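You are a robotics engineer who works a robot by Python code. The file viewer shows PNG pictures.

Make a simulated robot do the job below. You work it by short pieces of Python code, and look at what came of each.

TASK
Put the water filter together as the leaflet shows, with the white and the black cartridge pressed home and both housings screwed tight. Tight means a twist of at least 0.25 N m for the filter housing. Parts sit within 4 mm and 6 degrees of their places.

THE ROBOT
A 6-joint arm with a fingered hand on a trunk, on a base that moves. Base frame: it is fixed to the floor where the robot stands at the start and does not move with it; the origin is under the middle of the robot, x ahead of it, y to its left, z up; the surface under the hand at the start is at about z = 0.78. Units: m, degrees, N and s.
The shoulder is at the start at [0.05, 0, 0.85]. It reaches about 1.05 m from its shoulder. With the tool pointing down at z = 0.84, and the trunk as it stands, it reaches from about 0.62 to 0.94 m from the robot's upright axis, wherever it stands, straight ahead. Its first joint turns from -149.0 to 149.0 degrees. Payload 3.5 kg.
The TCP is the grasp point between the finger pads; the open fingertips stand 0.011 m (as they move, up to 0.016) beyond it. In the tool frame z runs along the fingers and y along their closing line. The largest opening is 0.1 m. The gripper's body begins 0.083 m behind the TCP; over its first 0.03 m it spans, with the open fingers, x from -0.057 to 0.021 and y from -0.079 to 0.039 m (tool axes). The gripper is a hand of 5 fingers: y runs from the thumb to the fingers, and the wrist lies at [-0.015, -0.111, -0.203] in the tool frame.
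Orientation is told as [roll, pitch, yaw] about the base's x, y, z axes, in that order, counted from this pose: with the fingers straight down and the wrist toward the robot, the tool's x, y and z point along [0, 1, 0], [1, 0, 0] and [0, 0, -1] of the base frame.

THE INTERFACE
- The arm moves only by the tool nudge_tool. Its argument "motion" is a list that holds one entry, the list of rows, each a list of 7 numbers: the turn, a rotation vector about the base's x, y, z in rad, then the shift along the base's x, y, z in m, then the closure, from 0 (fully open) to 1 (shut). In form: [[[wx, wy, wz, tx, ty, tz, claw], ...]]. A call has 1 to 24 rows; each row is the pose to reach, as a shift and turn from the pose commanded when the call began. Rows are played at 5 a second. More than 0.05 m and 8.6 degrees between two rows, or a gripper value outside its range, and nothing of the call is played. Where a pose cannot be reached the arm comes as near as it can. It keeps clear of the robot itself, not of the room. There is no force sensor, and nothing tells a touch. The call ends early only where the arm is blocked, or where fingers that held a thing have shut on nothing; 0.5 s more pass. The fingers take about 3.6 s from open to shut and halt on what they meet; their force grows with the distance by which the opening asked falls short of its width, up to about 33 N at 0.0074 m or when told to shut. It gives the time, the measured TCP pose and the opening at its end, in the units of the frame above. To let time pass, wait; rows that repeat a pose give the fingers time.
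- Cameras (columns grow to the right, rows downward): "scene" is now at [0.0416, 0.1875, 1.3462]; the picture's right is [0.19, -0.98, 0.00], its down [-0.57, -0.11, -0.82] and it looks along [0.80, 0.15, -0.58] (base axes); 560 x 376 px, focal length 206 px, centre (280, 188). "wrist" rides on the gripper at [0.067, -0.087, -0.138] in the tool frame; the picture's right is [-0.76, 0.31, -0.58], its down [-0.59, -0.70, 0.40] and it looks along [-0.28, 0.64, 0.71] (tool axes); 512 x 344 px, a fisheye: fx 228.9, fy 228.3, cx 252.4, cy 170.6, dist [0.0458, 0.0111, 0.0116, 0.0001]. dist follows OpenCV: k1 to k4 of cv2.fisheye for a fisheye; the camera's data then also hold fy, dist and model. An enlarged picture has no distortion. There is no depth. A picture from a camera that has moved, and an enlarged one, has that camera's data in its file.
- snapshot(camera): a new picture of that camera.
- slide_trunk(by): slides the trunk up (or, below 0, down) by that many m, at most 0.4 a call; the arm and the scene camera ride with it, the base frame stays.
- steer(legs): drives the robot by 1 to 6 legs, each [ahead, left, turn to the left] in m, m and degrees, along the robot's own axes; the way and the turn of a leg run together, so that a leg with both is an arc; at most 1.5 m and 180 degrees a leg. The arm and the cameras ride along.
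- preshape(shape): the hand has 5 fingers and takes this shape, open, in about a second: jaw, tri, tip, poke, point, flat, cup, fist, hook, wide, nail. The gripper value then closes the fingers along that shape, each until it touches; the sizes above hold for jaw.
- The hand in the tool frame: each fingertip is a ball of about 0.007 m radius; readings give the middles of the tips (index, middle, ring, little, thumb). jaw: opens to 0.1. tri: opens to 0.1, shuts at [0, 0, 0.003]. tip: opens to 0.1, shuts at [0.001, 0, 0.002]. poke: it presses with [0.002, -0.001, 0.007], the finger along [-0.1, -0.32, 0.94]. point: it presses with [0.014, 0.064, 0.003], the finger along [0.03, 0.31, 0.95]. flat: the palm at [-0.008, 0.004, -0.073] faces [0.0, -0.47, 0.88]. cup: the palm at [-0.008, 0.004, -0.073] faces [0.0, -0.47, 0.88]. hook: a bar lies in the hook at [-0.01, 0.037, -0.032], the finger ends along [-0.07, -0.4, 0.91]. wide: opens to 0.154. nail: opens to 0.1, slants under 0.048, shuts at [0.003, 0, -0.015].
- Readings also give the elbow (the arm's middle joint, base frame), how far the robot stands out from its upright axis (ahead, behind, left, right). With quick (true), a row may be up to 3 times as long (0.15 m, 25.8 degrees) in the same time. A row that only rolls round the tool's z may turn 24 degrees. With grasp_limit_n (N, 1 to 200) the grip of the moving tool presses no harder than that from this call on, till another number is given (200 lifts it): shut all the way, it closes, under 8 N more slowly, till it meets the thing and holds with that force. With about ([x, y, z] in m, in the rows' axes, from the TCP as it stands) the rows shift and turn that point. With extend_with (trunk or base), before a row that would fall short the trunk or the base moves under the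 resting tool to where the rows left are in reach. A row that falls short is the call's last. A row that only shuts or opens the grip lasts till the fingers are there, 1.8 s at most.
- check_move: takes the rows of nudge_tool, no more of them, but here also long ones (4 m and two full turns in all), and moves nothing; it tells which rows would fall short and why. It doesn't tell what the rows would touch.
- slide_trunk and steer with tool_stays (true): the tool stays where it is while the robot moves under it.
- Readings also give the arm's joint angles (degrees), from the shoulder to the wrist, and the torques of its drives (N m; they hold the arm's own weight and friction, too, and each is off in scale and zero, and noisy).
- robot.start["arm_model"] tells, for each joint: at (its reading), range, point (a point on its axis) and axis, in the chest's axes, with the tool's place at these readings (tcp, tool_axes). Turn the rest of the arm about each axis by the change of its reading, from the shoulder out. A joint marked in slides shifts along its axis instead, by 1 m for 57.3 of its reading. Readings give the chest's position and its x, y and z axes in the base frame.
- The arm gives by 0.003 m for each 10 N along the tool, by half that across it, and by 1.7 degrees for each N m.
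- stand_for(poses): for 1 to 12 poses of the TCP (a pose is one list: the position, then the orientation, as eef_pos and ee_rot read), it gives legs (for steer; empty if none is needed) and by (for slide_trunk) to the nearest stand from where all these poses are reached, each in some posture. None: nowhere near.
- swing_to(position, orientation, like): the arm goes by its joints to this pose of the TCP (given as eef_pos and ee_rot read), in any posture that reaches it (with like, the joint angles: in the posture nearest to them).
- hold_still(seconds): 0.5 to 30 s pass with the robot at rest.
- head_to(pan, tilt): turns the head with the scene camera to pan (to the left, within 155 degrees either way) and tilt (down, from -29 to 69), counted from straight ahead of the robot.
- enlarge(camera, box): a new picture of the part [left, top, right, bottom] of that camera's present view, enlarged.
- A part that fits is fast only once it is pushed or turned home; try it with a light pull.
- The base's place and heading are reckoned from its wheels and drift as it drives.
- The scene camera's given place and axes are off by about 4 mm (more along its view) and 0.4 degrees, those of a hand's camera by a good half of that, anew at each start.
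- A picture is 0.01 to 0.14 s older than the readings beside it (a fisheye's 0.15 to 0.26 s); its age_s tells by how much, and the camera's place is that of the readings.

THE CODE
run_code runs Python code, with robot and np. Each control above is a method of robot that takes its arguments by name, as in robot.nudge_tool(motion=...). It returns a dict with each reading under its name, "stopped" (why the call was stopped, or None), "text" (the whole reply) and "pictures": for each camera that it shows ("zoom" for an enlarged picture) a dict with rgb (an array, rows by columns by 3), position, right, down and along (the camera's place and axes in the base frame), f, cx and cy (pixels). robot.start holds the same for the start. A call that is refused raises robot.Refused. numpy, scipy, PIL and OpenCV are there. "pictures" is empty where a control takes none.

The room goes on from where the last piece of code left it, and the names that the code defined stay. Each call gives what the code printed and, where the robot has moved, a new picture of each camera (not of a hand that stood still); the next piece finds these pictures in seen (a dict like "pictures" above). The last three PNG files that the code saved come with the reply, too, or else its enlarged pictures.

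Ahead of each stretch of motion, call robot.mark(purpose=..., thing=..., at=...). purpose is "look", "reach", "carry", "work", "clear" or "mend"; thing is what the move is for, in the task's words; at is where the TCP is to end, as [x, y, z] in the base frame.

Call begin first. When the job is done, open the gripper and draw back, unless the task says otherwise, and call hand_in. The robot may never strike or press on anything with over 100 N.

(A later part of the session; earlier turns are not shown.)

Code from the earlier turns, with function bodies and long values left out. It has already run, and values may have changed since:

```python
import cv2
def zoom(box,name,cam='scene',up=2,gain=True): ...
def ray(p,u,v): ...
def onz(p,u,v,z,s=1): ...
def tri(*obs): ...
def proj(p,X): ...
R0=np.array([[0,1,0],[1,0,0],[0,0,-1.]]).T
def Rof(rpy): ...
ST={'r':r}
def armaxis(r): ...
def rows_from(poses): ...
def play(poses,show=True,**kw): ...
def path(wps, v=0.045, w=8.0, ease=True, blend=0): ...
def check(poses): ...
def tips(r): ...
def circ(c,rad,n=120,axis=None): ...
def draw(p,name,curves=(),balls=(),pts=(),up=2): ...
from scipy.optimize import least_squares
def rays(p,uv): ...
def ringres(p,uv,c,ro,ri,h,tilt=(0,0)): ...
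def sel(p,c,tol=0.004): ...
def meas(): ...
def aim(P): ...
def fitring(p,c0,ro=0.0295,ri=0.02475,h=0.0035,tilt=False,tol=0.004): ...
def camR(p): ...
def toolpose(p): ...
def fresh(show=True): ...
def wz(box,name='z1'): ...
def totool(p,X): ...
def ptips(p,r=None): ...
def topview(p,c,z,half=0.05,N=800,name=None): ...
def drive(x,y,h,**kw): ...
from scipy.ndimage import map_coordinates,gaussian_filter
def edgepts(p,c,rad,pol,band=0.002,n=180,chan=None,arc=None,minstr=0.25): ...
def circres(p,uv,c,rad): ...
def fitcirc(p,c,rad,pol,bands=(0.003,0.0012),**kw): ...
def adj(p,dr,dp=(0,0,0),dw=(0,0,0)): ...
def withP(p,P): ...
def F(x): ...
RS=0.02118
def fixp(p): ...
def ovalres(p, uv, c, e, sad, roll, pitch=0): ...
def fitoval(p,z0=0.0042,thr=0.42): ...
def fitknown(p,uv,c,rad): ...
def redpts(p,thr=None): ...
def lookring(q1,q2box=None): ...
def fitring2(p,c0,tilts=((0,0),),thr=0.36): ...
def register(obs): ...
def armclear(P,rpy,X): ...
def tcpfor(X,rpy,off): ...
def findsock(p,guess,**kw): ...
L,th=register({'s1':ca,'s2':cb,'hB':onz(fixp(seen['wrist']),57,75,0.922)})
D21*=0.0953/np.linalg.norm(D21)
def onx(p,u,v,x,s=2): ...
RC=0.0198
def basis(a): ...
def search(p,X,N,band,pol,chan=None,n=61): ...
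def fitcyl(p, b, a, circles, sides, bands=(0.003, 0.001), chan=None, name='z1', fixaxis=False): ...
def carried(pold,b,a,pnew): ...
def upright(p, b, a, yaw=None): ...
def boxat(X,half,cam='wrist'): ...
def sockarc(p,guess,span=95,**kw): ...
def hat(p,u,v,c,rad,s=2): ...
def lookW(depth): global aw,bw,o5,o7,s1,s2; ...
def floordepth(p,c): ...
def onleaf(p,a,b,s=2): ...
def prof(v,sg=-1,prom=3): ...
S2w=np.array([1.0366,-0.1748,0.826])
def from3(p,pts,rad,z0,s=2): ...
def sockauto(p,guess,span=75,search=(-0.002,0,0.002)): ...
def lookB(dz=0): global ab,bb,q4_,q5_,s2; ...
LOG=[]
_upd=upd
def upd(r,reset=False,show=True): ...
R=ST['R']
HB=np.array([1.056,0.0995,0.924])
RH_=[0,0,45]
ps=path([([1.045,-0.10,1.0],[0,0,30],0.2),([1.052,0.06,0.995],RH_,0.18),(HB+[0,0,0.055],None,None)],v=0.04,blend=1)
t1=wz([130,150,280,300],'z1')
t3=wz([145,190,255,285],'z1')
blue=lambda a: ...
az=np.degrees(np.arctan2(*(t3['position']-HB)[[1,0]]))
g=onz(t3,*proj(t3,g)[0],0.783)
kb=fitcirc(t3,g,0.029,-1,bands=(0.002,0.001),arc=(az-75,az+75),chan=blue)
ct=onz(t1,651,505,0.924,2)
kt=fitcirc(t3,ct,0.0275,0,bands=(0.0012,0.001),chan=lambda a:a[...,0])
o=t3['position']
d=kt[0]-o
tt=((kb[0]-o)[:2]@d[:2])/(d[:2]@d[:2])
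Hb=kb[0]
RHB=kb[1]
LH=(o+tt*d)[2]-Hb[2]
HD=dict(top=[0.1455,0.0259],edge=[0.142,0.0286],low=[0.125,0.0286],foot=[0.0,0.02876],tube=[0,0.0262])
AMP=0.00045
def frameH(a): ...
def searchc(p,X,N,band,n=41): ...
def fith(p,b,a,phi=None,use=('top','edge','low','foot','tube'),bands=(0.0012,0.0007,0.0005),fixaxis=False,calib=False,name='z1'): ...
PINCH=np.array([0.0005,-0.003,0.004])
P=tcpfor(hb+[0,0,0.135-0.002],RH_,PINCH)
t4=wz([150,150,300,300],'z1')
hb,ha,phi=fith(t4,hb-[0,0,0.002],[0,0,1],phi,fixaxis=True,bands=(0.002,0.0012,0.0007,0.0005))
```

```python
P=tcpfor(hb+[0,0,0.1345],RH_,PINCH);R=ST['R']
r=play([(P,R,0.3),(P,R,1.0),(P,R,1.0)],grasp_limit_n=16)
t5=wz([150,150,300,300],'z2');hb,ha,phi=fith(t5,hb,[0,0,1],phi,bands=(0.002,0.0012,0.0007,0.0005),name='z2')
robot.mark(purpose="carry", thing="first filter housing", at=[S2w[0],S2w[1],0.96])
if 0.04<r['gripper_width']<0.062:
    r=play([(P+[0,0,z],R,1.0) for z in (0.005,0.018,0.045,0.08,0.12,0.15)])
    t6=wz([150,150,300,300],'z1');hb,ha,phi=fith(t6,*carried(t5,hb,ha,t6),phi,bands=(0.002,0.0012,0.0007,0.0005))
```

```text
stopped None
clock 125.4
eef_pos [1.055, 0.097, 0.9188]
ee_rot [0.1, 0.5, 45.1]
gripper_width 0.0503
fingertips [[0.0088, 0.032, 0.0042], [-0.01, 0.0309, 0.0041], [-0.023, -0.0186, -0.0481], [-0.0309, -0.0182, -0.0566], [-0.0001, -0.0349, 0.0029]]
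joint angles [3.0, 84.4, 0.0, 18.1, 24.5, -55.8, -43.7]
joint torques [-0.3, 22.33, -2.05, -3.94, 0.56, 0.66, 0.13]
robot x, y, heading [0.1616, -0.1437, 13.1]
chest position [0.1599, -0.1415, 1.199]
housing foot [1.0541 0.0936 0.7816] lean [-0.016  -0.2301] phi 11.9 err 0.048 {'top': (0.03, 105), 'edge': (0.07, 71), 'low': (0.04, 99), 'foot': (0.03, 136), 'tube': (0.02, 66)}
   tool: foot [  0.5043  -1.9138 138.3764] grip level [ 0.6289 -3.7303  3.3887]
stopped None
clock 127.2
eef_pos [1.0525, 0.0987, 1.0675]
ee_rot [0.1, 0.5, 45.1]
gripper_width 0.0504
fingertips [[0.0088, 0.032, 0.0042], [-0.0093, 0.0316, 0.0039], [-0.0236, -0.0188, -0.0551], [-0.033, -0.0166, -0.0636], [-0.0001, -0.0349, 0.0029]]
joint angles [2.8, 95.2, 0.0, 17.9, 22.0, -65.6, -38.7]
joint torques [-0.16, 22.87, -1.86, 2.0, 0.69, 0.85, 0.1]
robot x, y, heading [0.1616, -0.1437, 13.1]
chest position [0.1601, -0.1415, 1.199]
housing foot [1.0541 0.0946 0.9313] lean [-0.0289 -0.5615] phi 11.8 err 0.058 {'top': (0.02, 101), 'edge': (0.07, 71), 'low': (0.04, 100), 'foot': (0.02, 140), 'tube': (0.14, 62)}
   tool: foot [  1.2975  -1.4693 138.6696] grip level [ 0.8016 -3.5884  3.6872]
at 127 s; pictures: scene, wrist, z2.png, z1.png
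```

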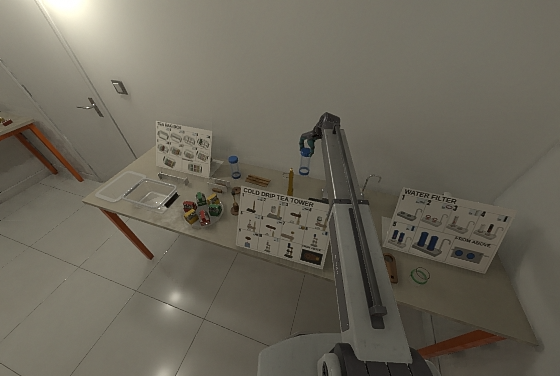

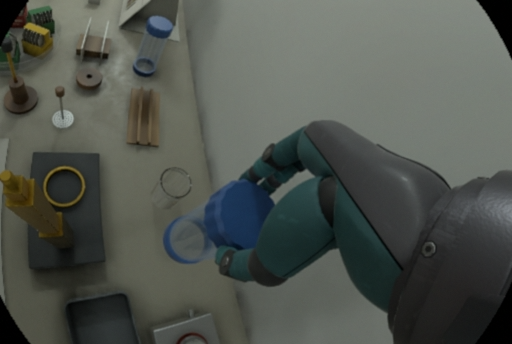

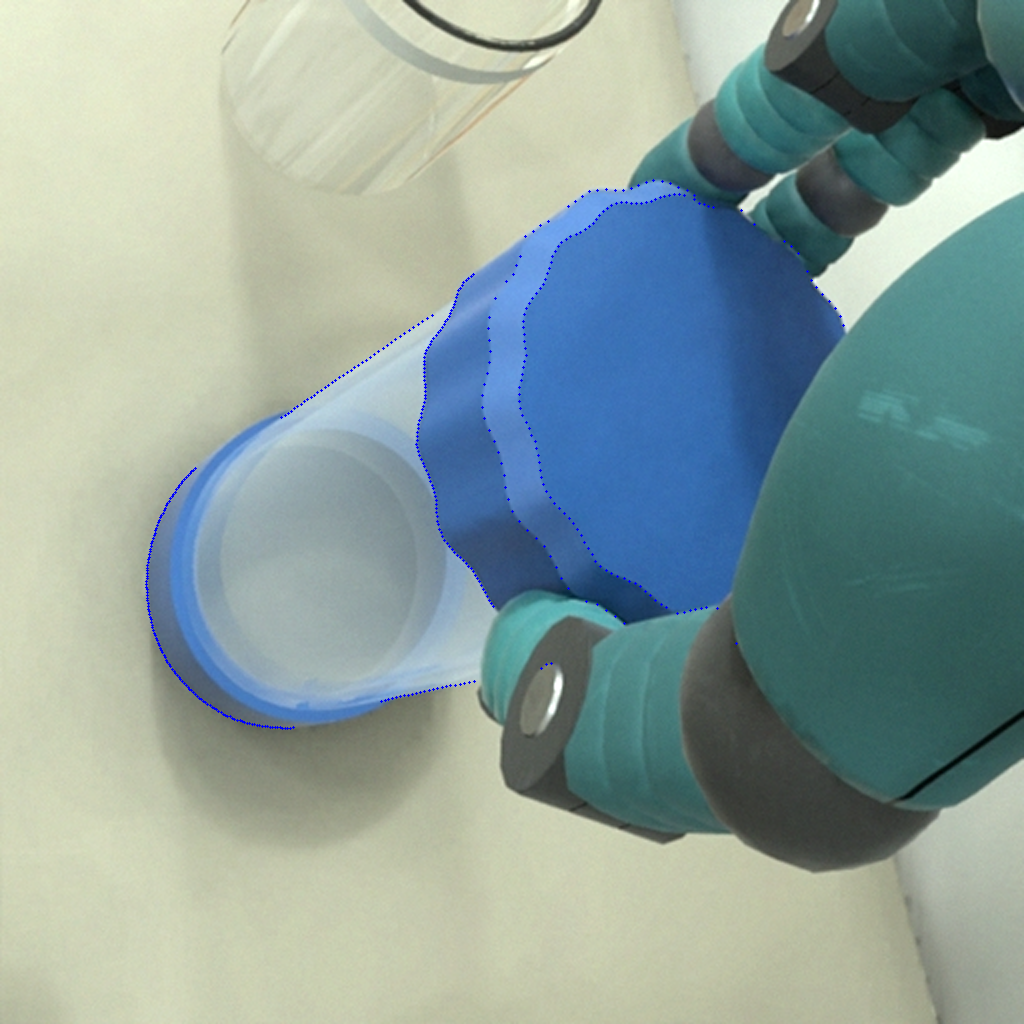

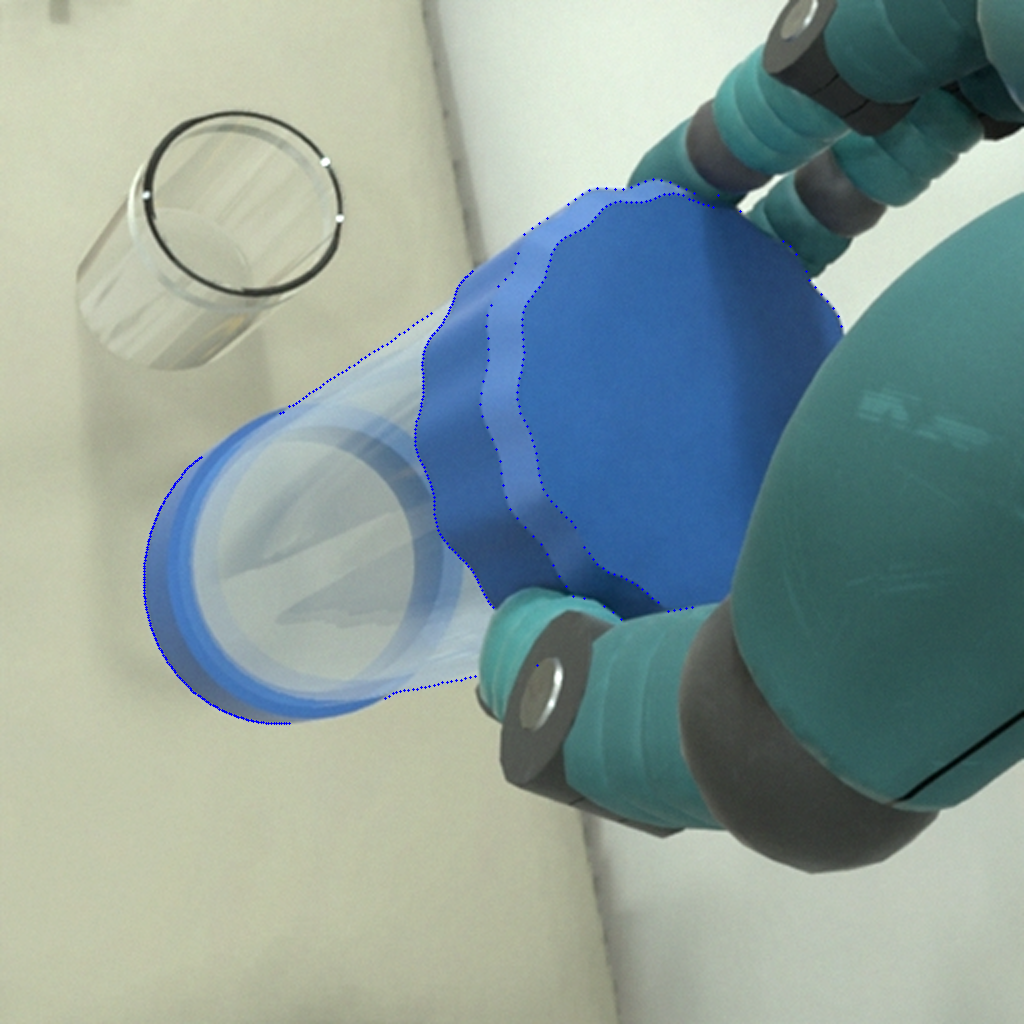

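```python
Rg,off=upright(t6,hb,ha,85);hd=np.radians(13.1);Pg=S2w+[-0.08*np.cos(hd),-0.08*np.sin(hd),0.135]-off
ps=path([([1.045,0.05,1.105],[0,0,50],None),([0.985,-0.12,1.105],[0,0,75],None),(Pg,Rg,None)],v=0.04,blend=1);check(ps)
r=play(ps,show=False)
r=drive(0.1616+0.08*np.cos(hd),-0.1437+0.08*np.sin(hd),13.1)
u1=wz([130,150,300,320],'z1');hb,ha,phi=fith(u1,*carried(t6,hb,ha,u1),phi+np.radians(40),bands=(0.0012,0.0007,0.0005))
u2=wz([130,210,215,295],'z2')
u3=zoom(boxat(S2w+[0,0.02,0.10],45,'scene'),'z3')
```

```text
would fall short: row 6, 7, 8, 9 (row 6: the arm would meet the robot's body; short by 0.018 m and 3.0 degrees; no clear posture reaches the last pose from here; it does with the base 0.0 m ahead and -0.45 to the left; it does with the tool turned by [10.0, -11.0, 0.0] degrees about the base axes; with extend_with the robot looks for a place from which the rows are in reach)
fingertips at the last pose, as now bent (base frame): [[0.95, -0.157, 1.093], [0.969, -0.157, 1.093], [0.978, -0.208, 1.152], [0.987, -0.207, 1.16], [0.954, -0.223, 1.094]]
leg [0.08 0.  ] 0.0
stopped None
clock 130.2
eef_pos [1.0676, -0.0613, 1.1036]
ee_rot [0.2, 0.2, 69.1]
gripper_width 0.0503
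fingertips [[0.0088, 0.032, 0.0042], [-0.0093, 0.0316, 0.0039], [-0.0236, -0.0188, -0.0551], [-0.033, -0.0166, -0.0636], [-0.0001, -0.0349, 0.0029]]
joint angles [17.3, 97.9, 0.0, 16.6, 35.2, -86.9, -71.8]
joint torques [-0.85, 21.4, -2.05, 3.39, 0.85, 0.49, 0.15]
robot x, y, heading [0.2369, -0.1217, 13.0]
chest position [0.2341, -0.1246, 1.1995]
cmd [ 1.035  -0.1688  1.0996] [-0.3767  0.4175 84.8986]
housing foot [ 1.0324 -0.17    0.9609] lean [ 0.227  -0.7807] phi 13.2 err 0.059 {'top': (0.03, 101), 'edge': (0.08, 72), 'low': (0.04, 99), 'foot': (0.02, 139), 'tube': (0.16, 49)}
   tool: foot [  1.0454  -1.4398 138.7035] grip level [ 0.7793 -3.6023  3.7211]
at 130 s; pictures: scene, wrist, z1.png, z2.png, z3.png
```

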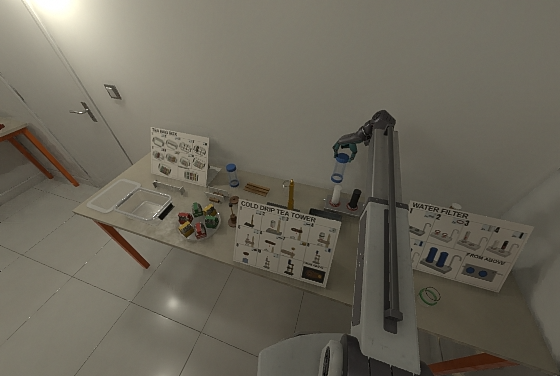

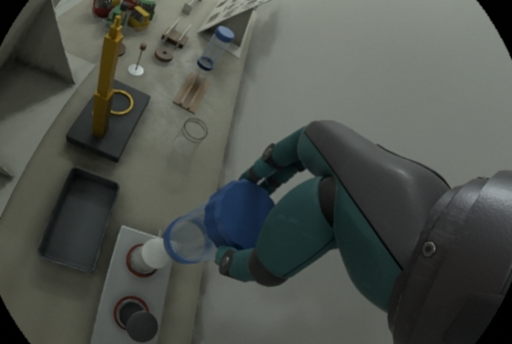

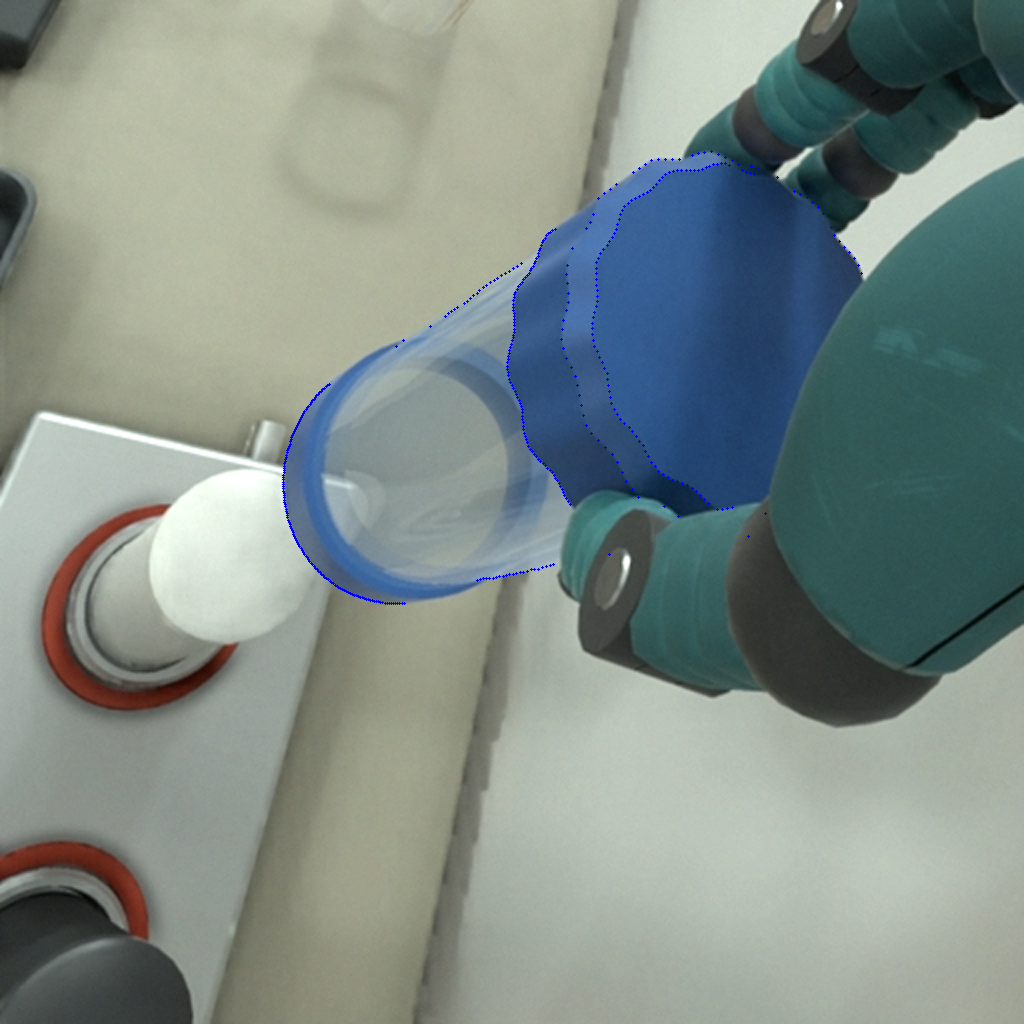

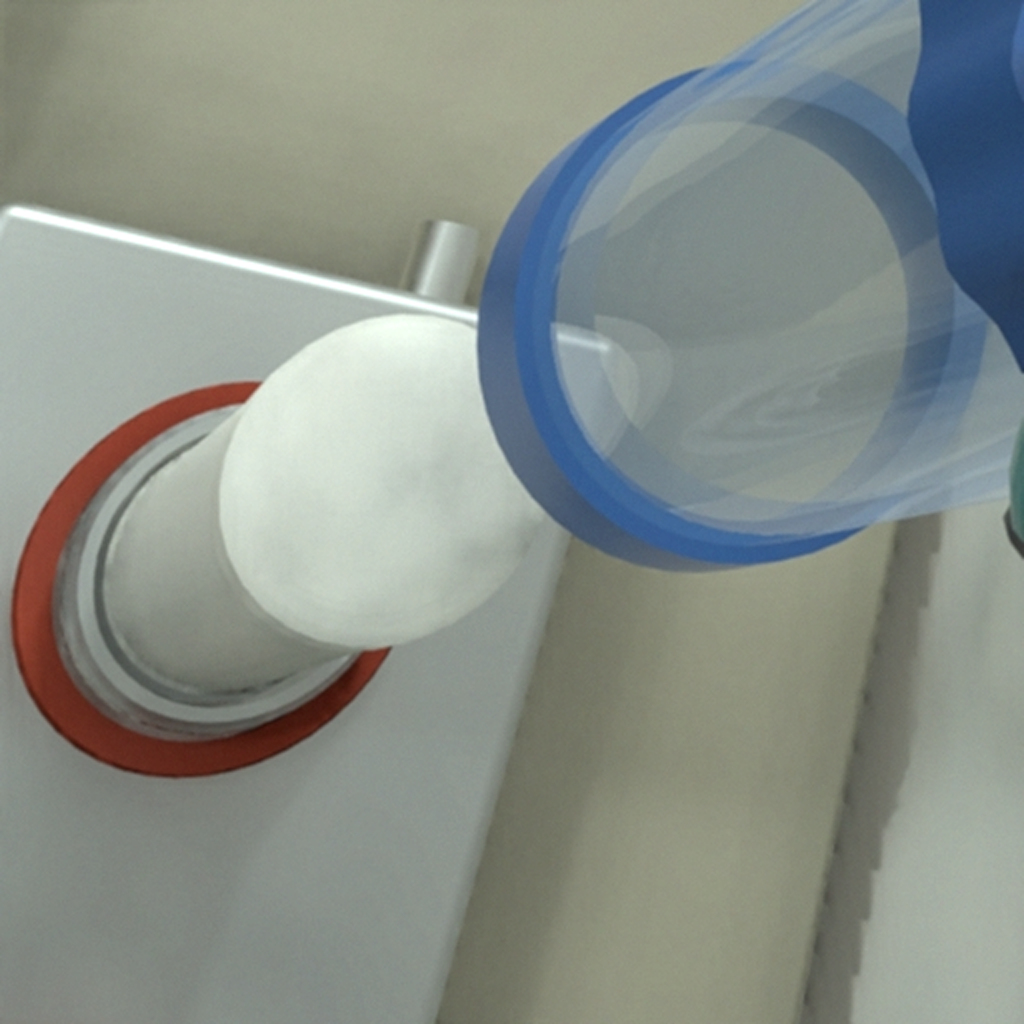

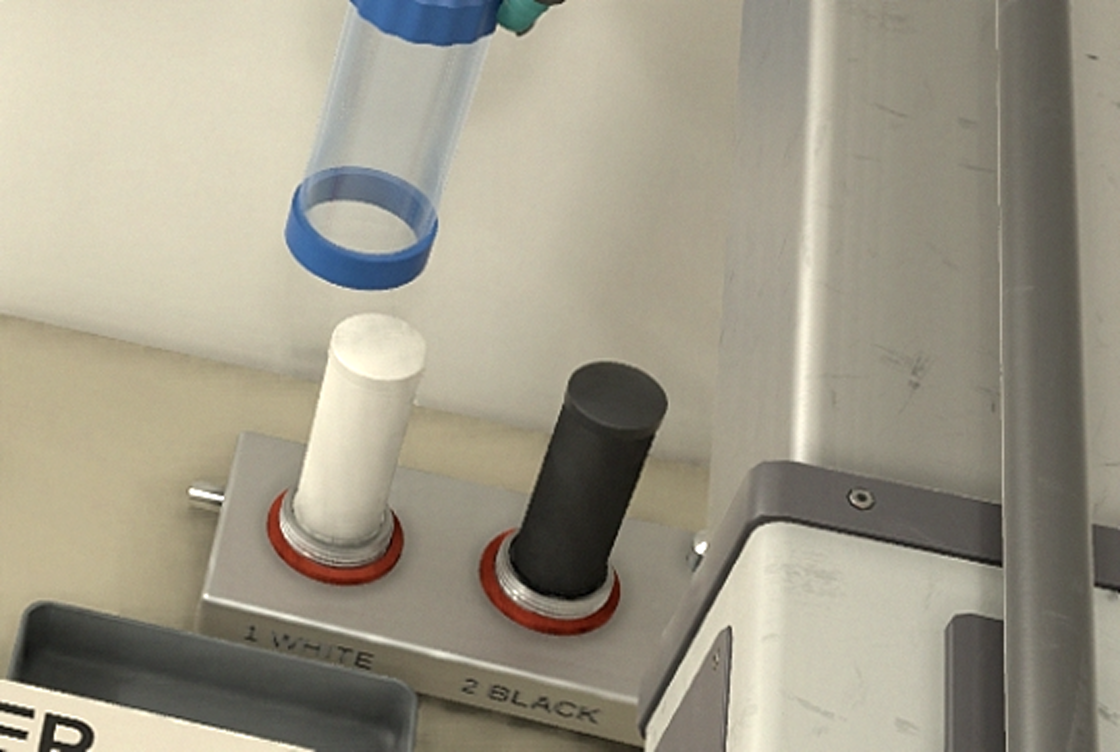

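```python
print(LOG[-2]);r=ST['r'];upd(r,True,False)
c=robot.check_move(motion=[[[0,0,0,0,0,0,1.0]]]);print(c['text']);print(tips(r));print(c.keys())
for z in (1.09,0.96):
    for y1 in (80,-120):
        ys=np.linspace(40,y1,9 if y1>0 else 17)
        ps=[(np.array([1.037,-0.175,z]),Rof([0,0,y]),1.0) for y in ys]
        print(z,ys,robot.check_move(motion=[rows_from(ps)])['text'].split('\n')[0][:170])
```

```text
{'clock': 129.1, 'eef_pos': [0.9931, -0.0763, 1.1026], 'ee_rot': [0.3, 0.2, 69.3], 'gripper_width': 0.0503, 'fingertips': [[0.0088, 0.032, 0.0042], [-0.0093, 0.0316, 0.0039], [-0.0236, -0.0188, -0.0551], [-0.033, -0.0166, -0.0636], [-0.0001, -0.0349, 0.0029]], 'joint angles': [17.3, 97.9, 0.0, 16.6, 35.2, -86.8, -71.8], 'joint torques': [-0.69, 22.26, -2.06, 3.06, 0.8, 0.31, 0.15]}
every row is in reach
fingertips at the last pose, as now bent (base frame): [[1.071, -0.029, 1.099], [1.088, -0.035, 1.098], [1.083, -0.087, 1.158], [1.092, -0.088, 1.165], [1.056, -0.094, 1.1]]
[[ 1.0708 -0.0283  1.0993]
 [ 1.0875 -0.0351  1.0996]
 [ 1.0832 -0.0872  1.1587]
 [ 1.0928 -0.0885  1.1671]
 [ 1.0552 -0.0939  1.1008]]
dict_keys(['stopped', 'text', 'every row is in reach', 'fingertips at the last pose, as now bent (base frame)', 'pictures'])
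1.09 [40. 45. 50. 55. 60. 65. 70. 75. 80.] would fall short: row 6, 7, 8, 9 (row 6: the arm would meet the robot's body; short by 0.0 m and 3.0 degrees; no clear posture reaches the last pose from here; it does wi
1.09 [  40.   30.   20.   10.    0.  -10.  -20.  -30.  -40.  -50.  -60.  -70.  -80.  -90. -100. -110. -120.] would fall short: row 17 (row 17: the arm would meet the robot's body; short by 0.0 m and 179.0 degrees; another posture of the arm reaches the last pose; with extend_wit
0.96 [40. 45. 50. 55. 60. 65. 70. 75. 80.] every row is in reach
0.96 [  40.   30.   20.   10.    0.  -10.  -20.  -30.  -40.  -50.  -60.  -70.  -80.  -90. -100. -110. -120.] would fall short: row 17 (row 17: joint 3 at its end (1 is at the shoulder); short by 0.001 m and 133.0 degrees; another posture of the arm reaches the last pose; with ex
at 130 s; pictures: scene, wrist
```

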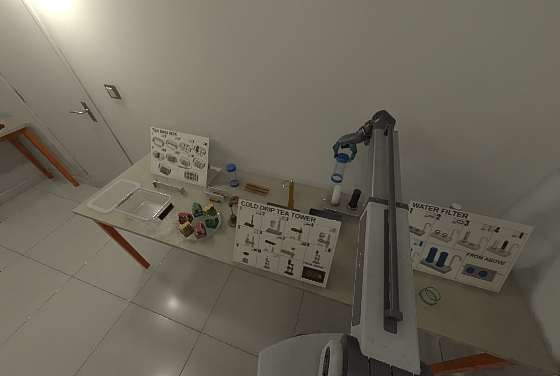

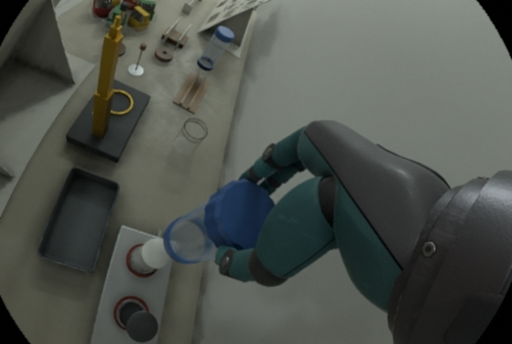

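```python
KEY='fingertips at the last pose, as now bent (base frame)'
def cmdpose(apply=False):
    # the commanded pose, read back through check_move (nothing moves)
    rng=np.random.default_rng(0);acc=[]
    for i in range(12):
        d=rng.uniform(-0.0005,0.0005,3);t=robot.check_move(motion=[[[0,0,0,*map(float,d),ST['g']]]])[KEY];acc.append(np.array(t)-d)
    W=np.mean(acc,0);P=(W-ST['R'].apply(np.array(ST['r']['fingertips'])@R0.T)).mean(0);print('commanded',P,'tracked',ST['P'])
    if apply: ST['P']=P
    return P
def play(poses,show=True,**kw):
    r=None
    for i in range(0,len(poses),24):
        ch=poses[i:i+24];rows=rows_from(ch)
        t=robot.check_move(motion=[rows])['text']
        if 'every row is in reach' not in t: raise RuntimeError(t)
        r=robot.nudge_tool(motion=[rows],**kw)
        ST['P'],ST['R'],ST['g']=np.array(ch[-1][0]),ch[-1][1],ch[-1][2]
        if r['stopped'] or 'short' in r['text'] or np.linalg.norm(ST['P']-r['eef_pos'])>0.025:
            print('STOPPED',r['text']);upd(r,True,False);raise RuntimeError('move ended early')
        upd(r,False,show and i+24>=len(poses))
    return r
cmdpose(True)
u1=wz([130,150,300,320],'z1');hb,ha,phi=fith(u1,*carried(t6,hb*0+t6['P']+t6['Rt']@[0.0011,-0.0014,0.1387],t6['Rt']@[-0.002,-0.016,-1],u1),np.radians(13.2),bands=(0.0012,0.0007,0.0005))
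u2=wz([118,220,188,290],'z2')
kt=fitcirc(u2,onz(u1,237,555,0.929,2),RC,-1,bands=(0.003,0.001),arc=(110,310));wt=fitknown(u2,kt[2],kt[0],RC)
g=from3(u1,[(86,620),(110,555),(140,673),(105,659),(190,660)],RS,0.826);print(g)
s1,uv=sockauto(u2,onz(u2,*proj(u2,g)[0],0.826));draw(u2,'z2',pts=np.r_[uv,kt[2]]);print((wt-s1)*1000)
```

```text
commanded [ 1.0677 -0.0614  1.1025] tracked [ 1.0676 -0.0613  1.1036]
housing foot [ 1.0651 -0.0626  0.9638] lean [ 0.2313 -0.7834] phi 13.2 err 0.062 {'top': (0.03, 101), 'edge': (0.08, 74), 'low': (0.04, 99), 'foot': (0.02, 139), 'tube': (0.14, 49)}
   tool: foot [  1.0584  -1.4371 138.7026] grip level [ 0.7806 -3.6019  3.7202]
circle [ 1.0377 -0.08    0.929 ] r 0.01987 res 0.039 n 180
known-size circle [ 1.0375 -0.0801  0.93  ] 0.03689684604720432
[ 1.0397 -0.0819  0.8198]
socket [ 1.0386 -0.0824  0.8269] 0.033
[ -1.1235   2.2841 103.1134]
at 130 s; pictures: scene, wrist, z1.png, z2.png
```

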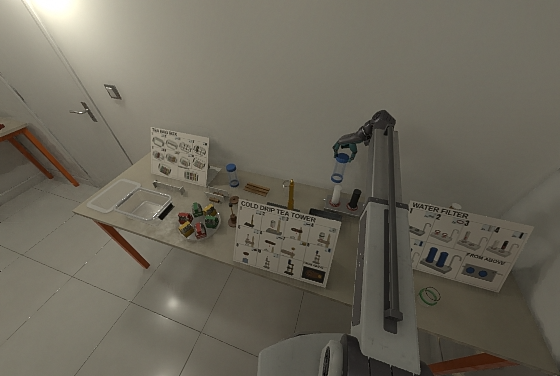

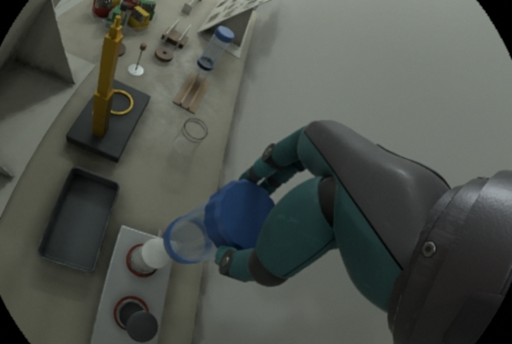

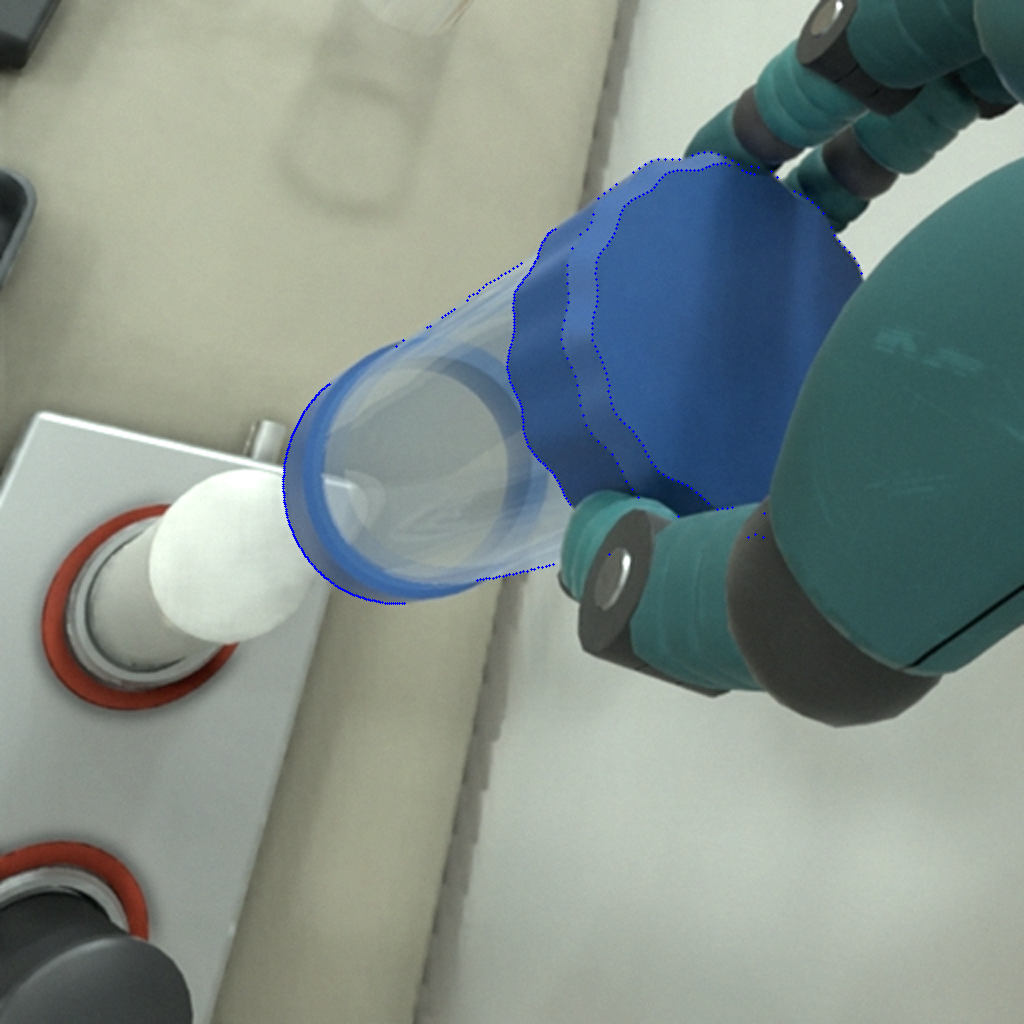

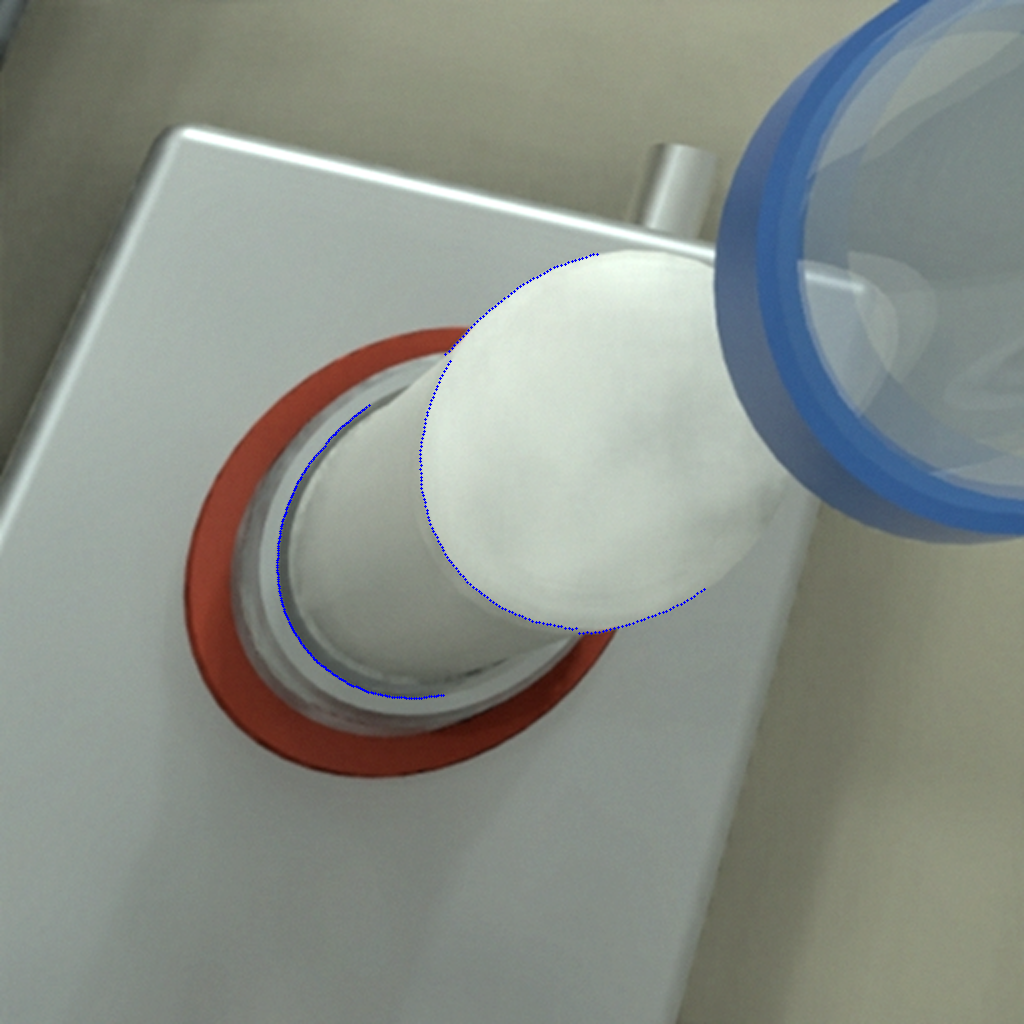

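```python
S1w=s1.copy();S2w=s1+D21
robot.mark(purpose="carry", thing="first filter housing", at=[S1w[0],S1w[1],0.96])
Rg,off=upright(u1,hb,ha,67);Pg=wt+[0.0004,-0.0008,0.009]-off
r=play(path([(Pg+[0.003,0.002,0.012],Rg,None),(Pg,None,None)],v=0.014,blend=1))
u4=wz([130,150,300,320],'z1');hb,ha,phi=fith(u4,*carried(u1,hb,ha,u4),phi+np.radians(-2),bands=(0.0012,0.0007,0.0005))
u2=wz(boxat(S1w,36),'z2');s1n,uv=sockauto(u2,s1,60);draw(u2,'z2',pts=uv);print('foot - cartridge top',(hb-(s1n+wt-s1))*1000)
u3=zoom(boxat(S1w+[0,0,0.07],28,'scene'),'z3')
```

```text
stopped None
clock 131.5
eef_pos [1.0401, -0.0786, 1.077]
ee_rot [-0.1, 0.6, 67.2]
gripper_width 0.0503
fingertips [[0.0088, 0.032, 0.0042], [-0.0093, 0.0316, 0.0039], [-0.0236, -0.0188, -0.0551], [-0.033, -0.0166, -0.0636], [-0.0001, -0.0349, 0.0029]]
joint angles [18.7, 96.3, 0.0, 14.6, 34.8, -85.0, -72.5]
joint torques [-0.39, 21.37, -2.0, 2.32, 0.82, 0.34, 0.2]
robot x, y, heading [0.237, -0.1217, 13.0]
chest position [0.2351, -0.1243, 1.2]
housing foot [ 1.0377 -0.0798  0.939 ] lean [ 0.0959 -0.4655] phi 11.3 err 0.059 {'top': (0.03, 102), 'edge': (0.08, 75), 'low': (0.04, 100), 'foot': (0.02, 136), 'tube': (0.08, 63)}
   tool: foot [  1.3641  -1.4465 138.6595] grip level [ 0.8058 -3.6305  3.6783]
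socket [ 1.0423 -0.0802  0.8205] 0.258
foot - cartridge top [-3.4883 -1.9259 15.3469]
at 132 s; pictures: scene, wrist, z1.png, z2.png, z3.png
```

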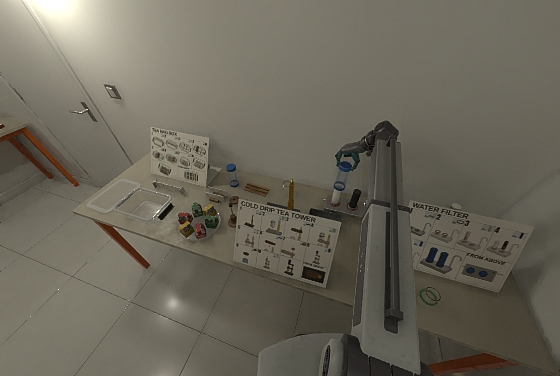

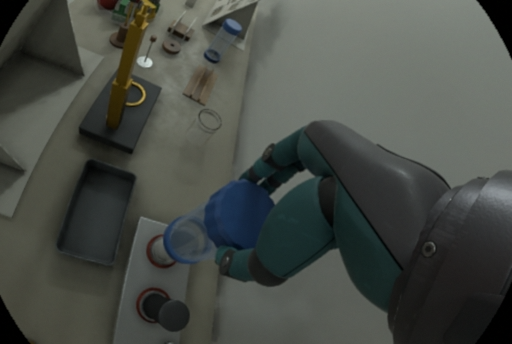

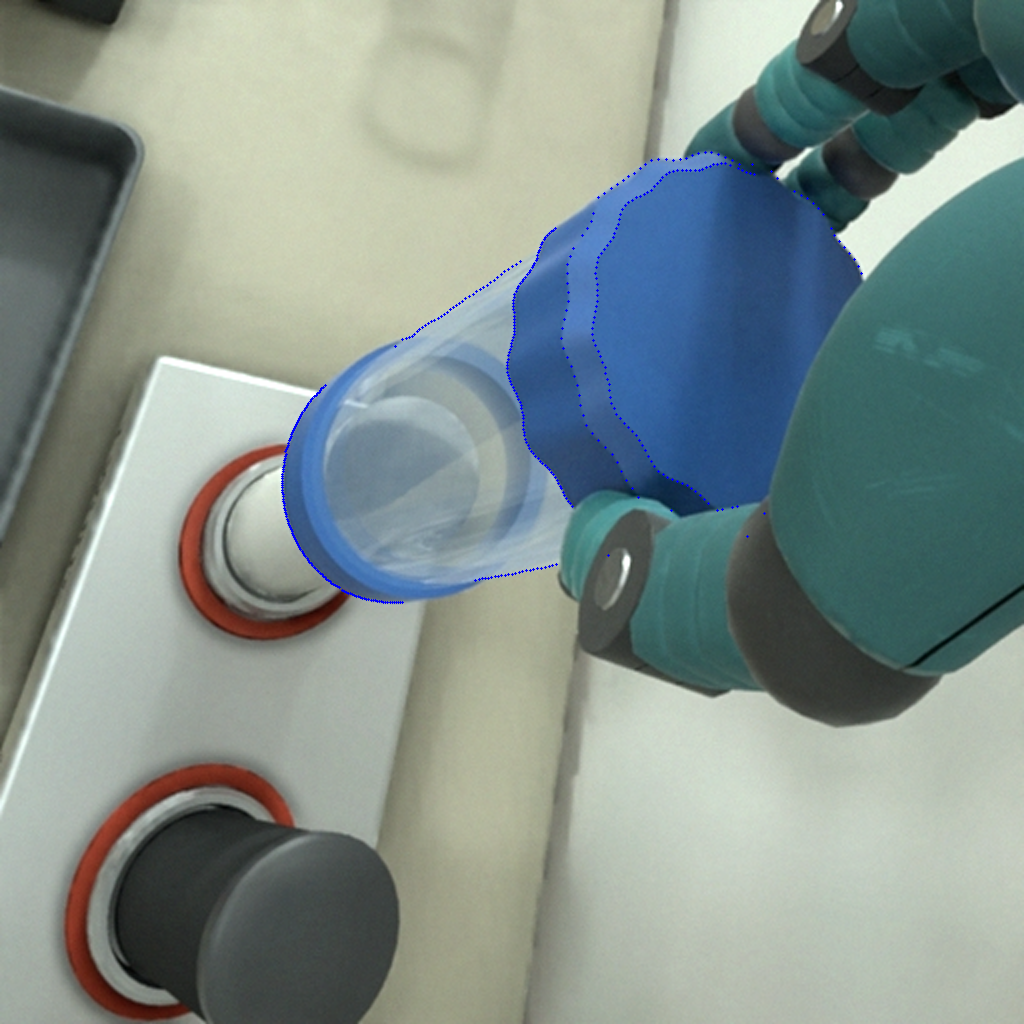

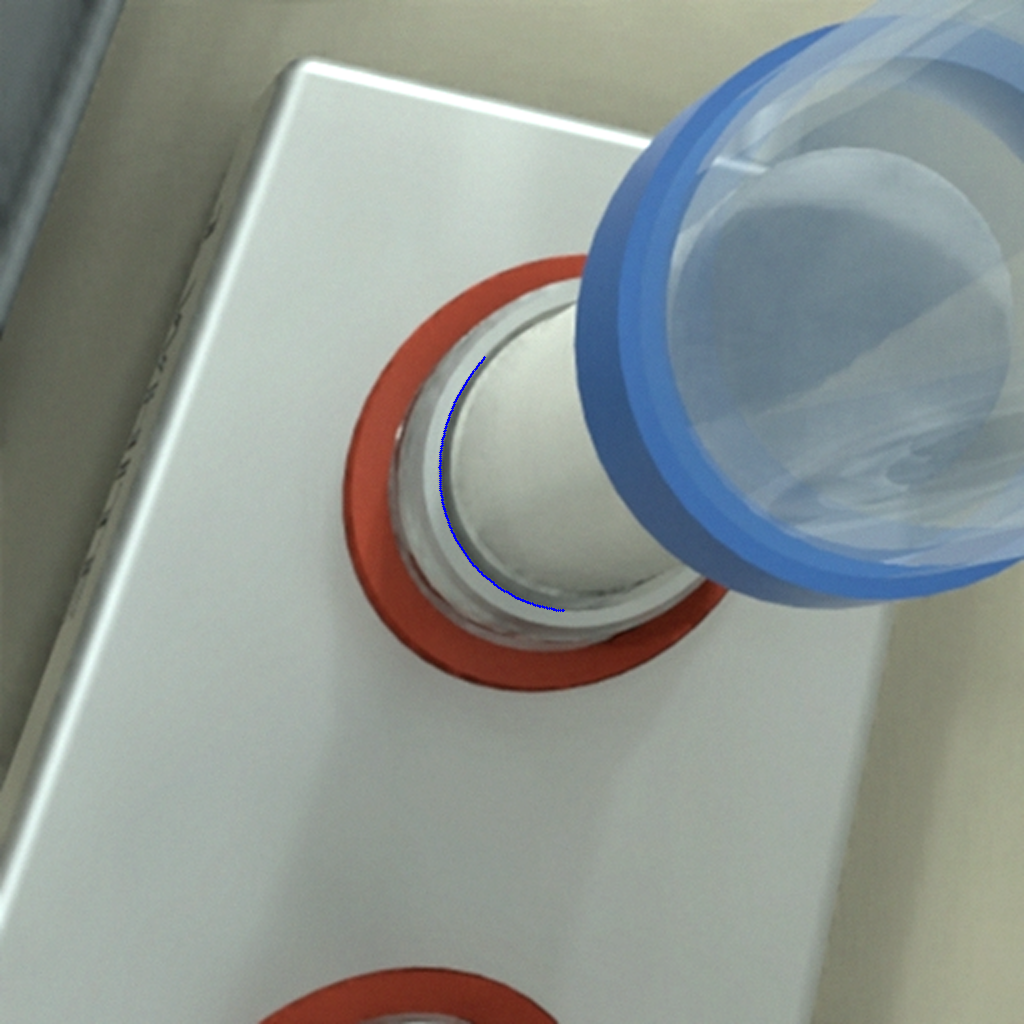

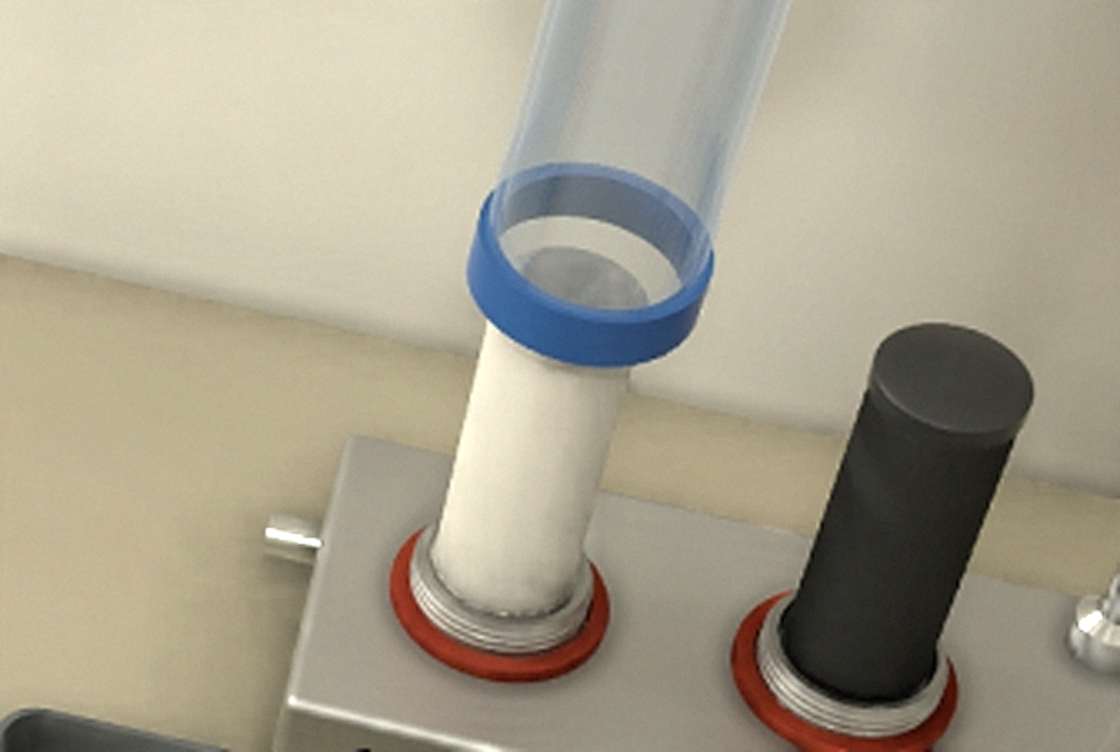

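```python
print(ST['P'],ST['g'])
r=ST['r']; print({k:v for k,v in r.items() if k not in('pictures','text')})
a=robot.snapshot(camera='scene'); b=robot.snapshot(camera='wrist')
from PIL import Image
Image.fromarray(a['pictures']['scene']['rgb']).resize((1120,752)).save('s.png')
Image.fromarray(b['pictures']['wrist']['rgb']).resize((1024,688)).save('w.png')
```

```text
[ 1.0401 -0.0778  1.0776] 1.0
{'stopped': None, 'clock': 131.5, 'eef_pos': [1.0401, -0.0786, 1.077], 'ee_rot': [-0.1, 0.6, 67.2], 'gripper_width': 0.0503, 'shape': 'tri', 'fingertips': [[0.0088, 0.032, 0.0042], [-0.0093, 0.0316, 0.0039], [-0.0236, -0.0188, -0.0551], [-0.033, -0.0166, -0.0636], [-0.0001, -0.0349, 0.0029]], 'joint angles': [18.7, 96.3, 0.0, 14.6, 34.8, -85.0, -72.5], 'joint torques': [-0.39, 21.37, -2.0, 2.32, 0.82, 0.34, 0.2], 'elbow': [0.9116, -0.1771, 1.2678], "joints allow a turn about the tool's z of": [180.0, 0.0], 'trunk travel left (down, up)': [-0.695, 0.015], 'robot x, y, heading': [0.237, -0.1217, 13.0], 'stands out': [0.857, 0.339, 0.31, 0.31], 'chest position': [0.2351, -0.1243, 1.2], 'chest axes': [[0.9742, 0.2258, 0.0003], [-0.2258, 0.9742, -0.0002], [-0.0003, 0.0001, 1.0]], 'head pan, tilt': [-0.1, 45.0]}
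at 132 s; pictures: s.png, w.png
```

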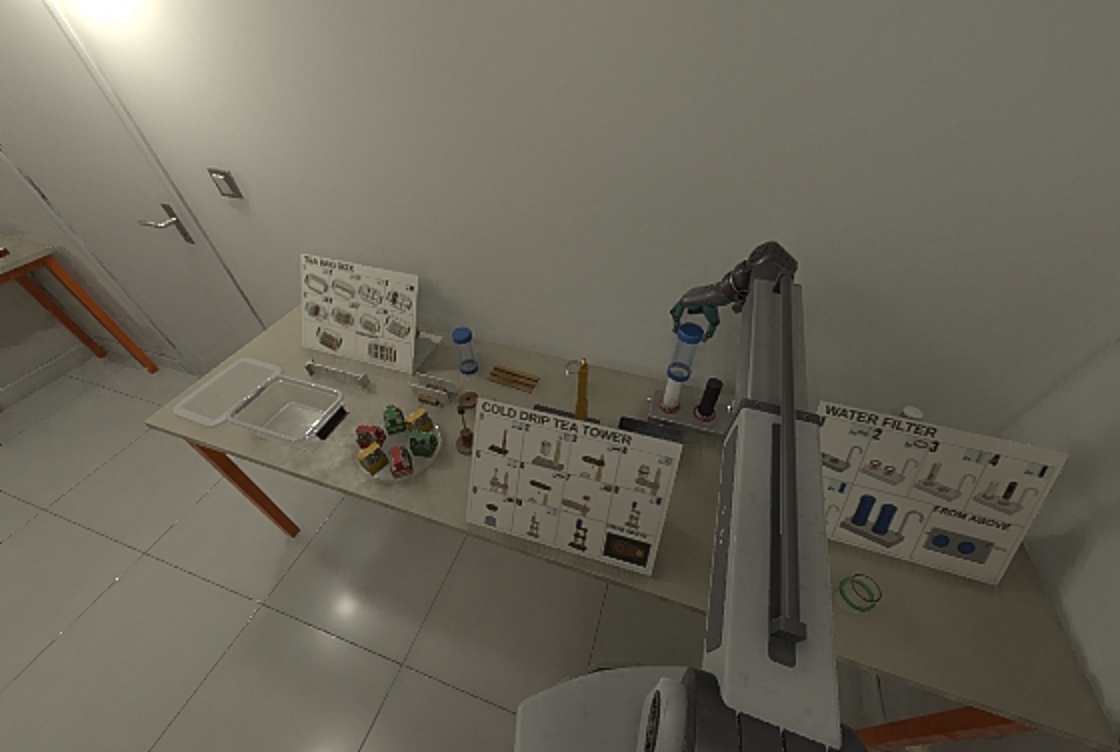

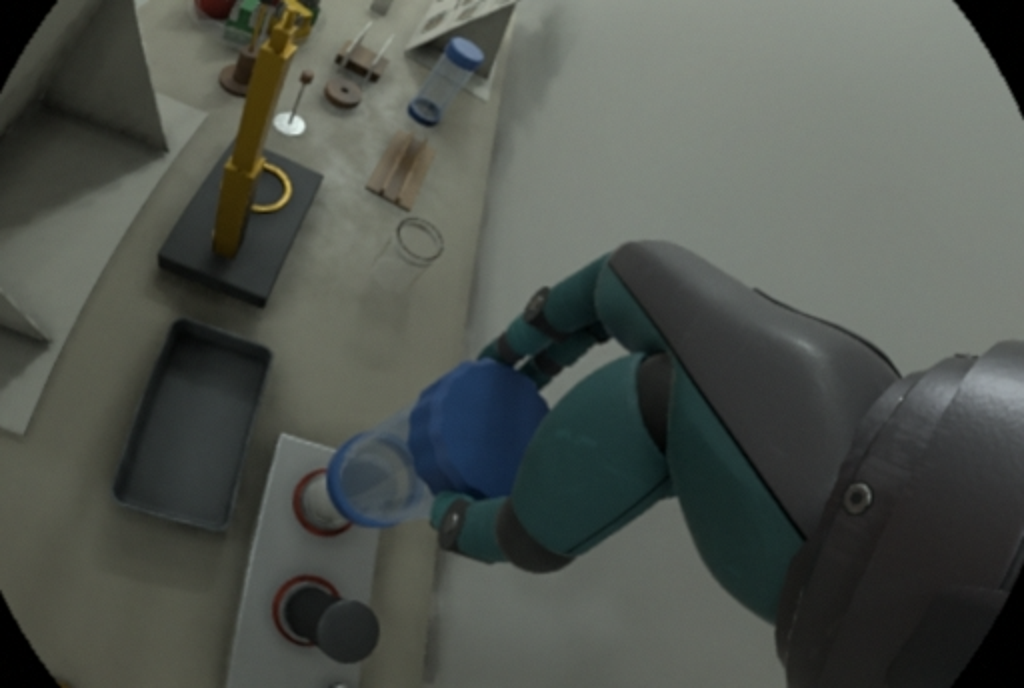

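```python
print(robot.start['arm_model'])
print(hb,ha,phi,S1w,wt)
Rg1,off1=upright(u4,hb,ha,69)
Rg2,off2=upright(u4,hb,ha,80)
F1=np.array([1.0377,-0.0803,0.915]);F2=np.array([1.0382,-0.0817,0.840])
ps=path([(F1-off1,Rg1,None),(F2-off2,Rg2,None)],v=0.012)
check(ps);print(len(ps),F2-off2)
robot.mark(purpose='carry',thing='first filter housing',at=[float(x) for x in F2-off2])
r=play(ps)
u5=wz([130,150,300,320],'z0')
b,a=carried(u4,hb,ha,u5)
hb,ha,phi=fith(u5,b,a,None)
c,uv=sockauto(u5,S1w+D21)
zs=zoom(boxat(F2+[0,-0.02,0.05],45,'scene'),'z2')
```

```text
{'at': [0.63, 125.09, 0.0, 13.23, 0.38, -88.09, -0.52], 'range': [[-147.0, 147.0], [38.0, 138.0], [0.0, 0.0], [0.0, 19.0], [-164.0, 164.0], [-115.0, 115.0], [-172.0, 172.0]], 'point': [[0.0504, -0.0005, -0.1297], [0.0505, -0.0006, 0.0003], [0.3451, -0.004, 0.2071], [0.5505, -0.0063, 0.3512], [0.5505, -0.0063, 0.3512], [0.6324, -0.0073, 0.4086], [0.6715, -0.0072, 0.3567]], 'axis': [[-0.0005, 0.0007, -1.0], [-0.0111, -0.9999, -0.0006], [0.0, 0.0, 0.0], [0.8185, -0.0094, 0.5744], [0.8185, -0.0094, 0.5744], [-0.0073, -1.0, -0.0061], [0.6013, 0.0005, -0.799]], 'slides': [False, False, False, True, False, False, False], 'tcp': [0.7435, 0.0079, 0.2056], 'tool_axes': [[0.0, 1.0, 0.0006], [1.0, 0.0, -0.0006], [-0.0006, 0.0006, -1.0]]}
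[ 1.0377 -0.0798  0.939 ] [ 0.0017 -0.0081  1.    ] 0.19731405393849946 [ 1.0386 -0.0824  0.8269] [ 1.0375 -0.0801  0.93  ]
every row is in reach
fingertips at the last pose, as now bent (base frame): [[1.037, -0.046, 0.974], [1.055, -0.048, 0.974], [1.059, -0.1, 1.034], [1.069, -0.099, 1.042], [1.034, -0.113, 0.977]]
10 [ 1.0396 -0.0782  0.9786]
stopped None
clock 133.8
eef_pos [1.0387, -0.0782, 0.9795]
ee_rot [-0.6, 1.2, 79.9]
gripper_width 0.0503
fingertips [[0.0088, 0.032, 0.0042], [-0.0093, 0.0316, 0.0039], [-0.0236, -0.0188, -0.0551], [-0.033, -0.0166, -0.0636], [-0.0001, -0.0349, 0.0029]]
joint angles [18.6, 88.8, 0.0, 15.6, 35.7, -85.9, -87.3]
joint torques [-0.22, 20.9, -1.88, -1.86, 0.98, 0.09, 0.15]
robot x, y, heading [0.2371, -0.1216, 13.0]
chest position [0.2352, -0.1243, 1.2]
housing foot [ 1.0388 -0.0827  0.84  ] lean [-0.2468  0.4481] phi 1.5 err 0.082 {'top': (0.06, 101), 'edge': (0.09, 77), 'low': (0.05, 100), 'foot': (0.03, 95), 'tube': (0.11, 63)}
   tool: foot [  1.385   -1.6142 138.6792] grip level [ 0.8033 -3.5971  3.695 ]
socket [ 1.0346 -0.1766  0.8202] 0.332
at 134 s; pictures: scene, wrist, z0.png, z1.png, z2.png
```

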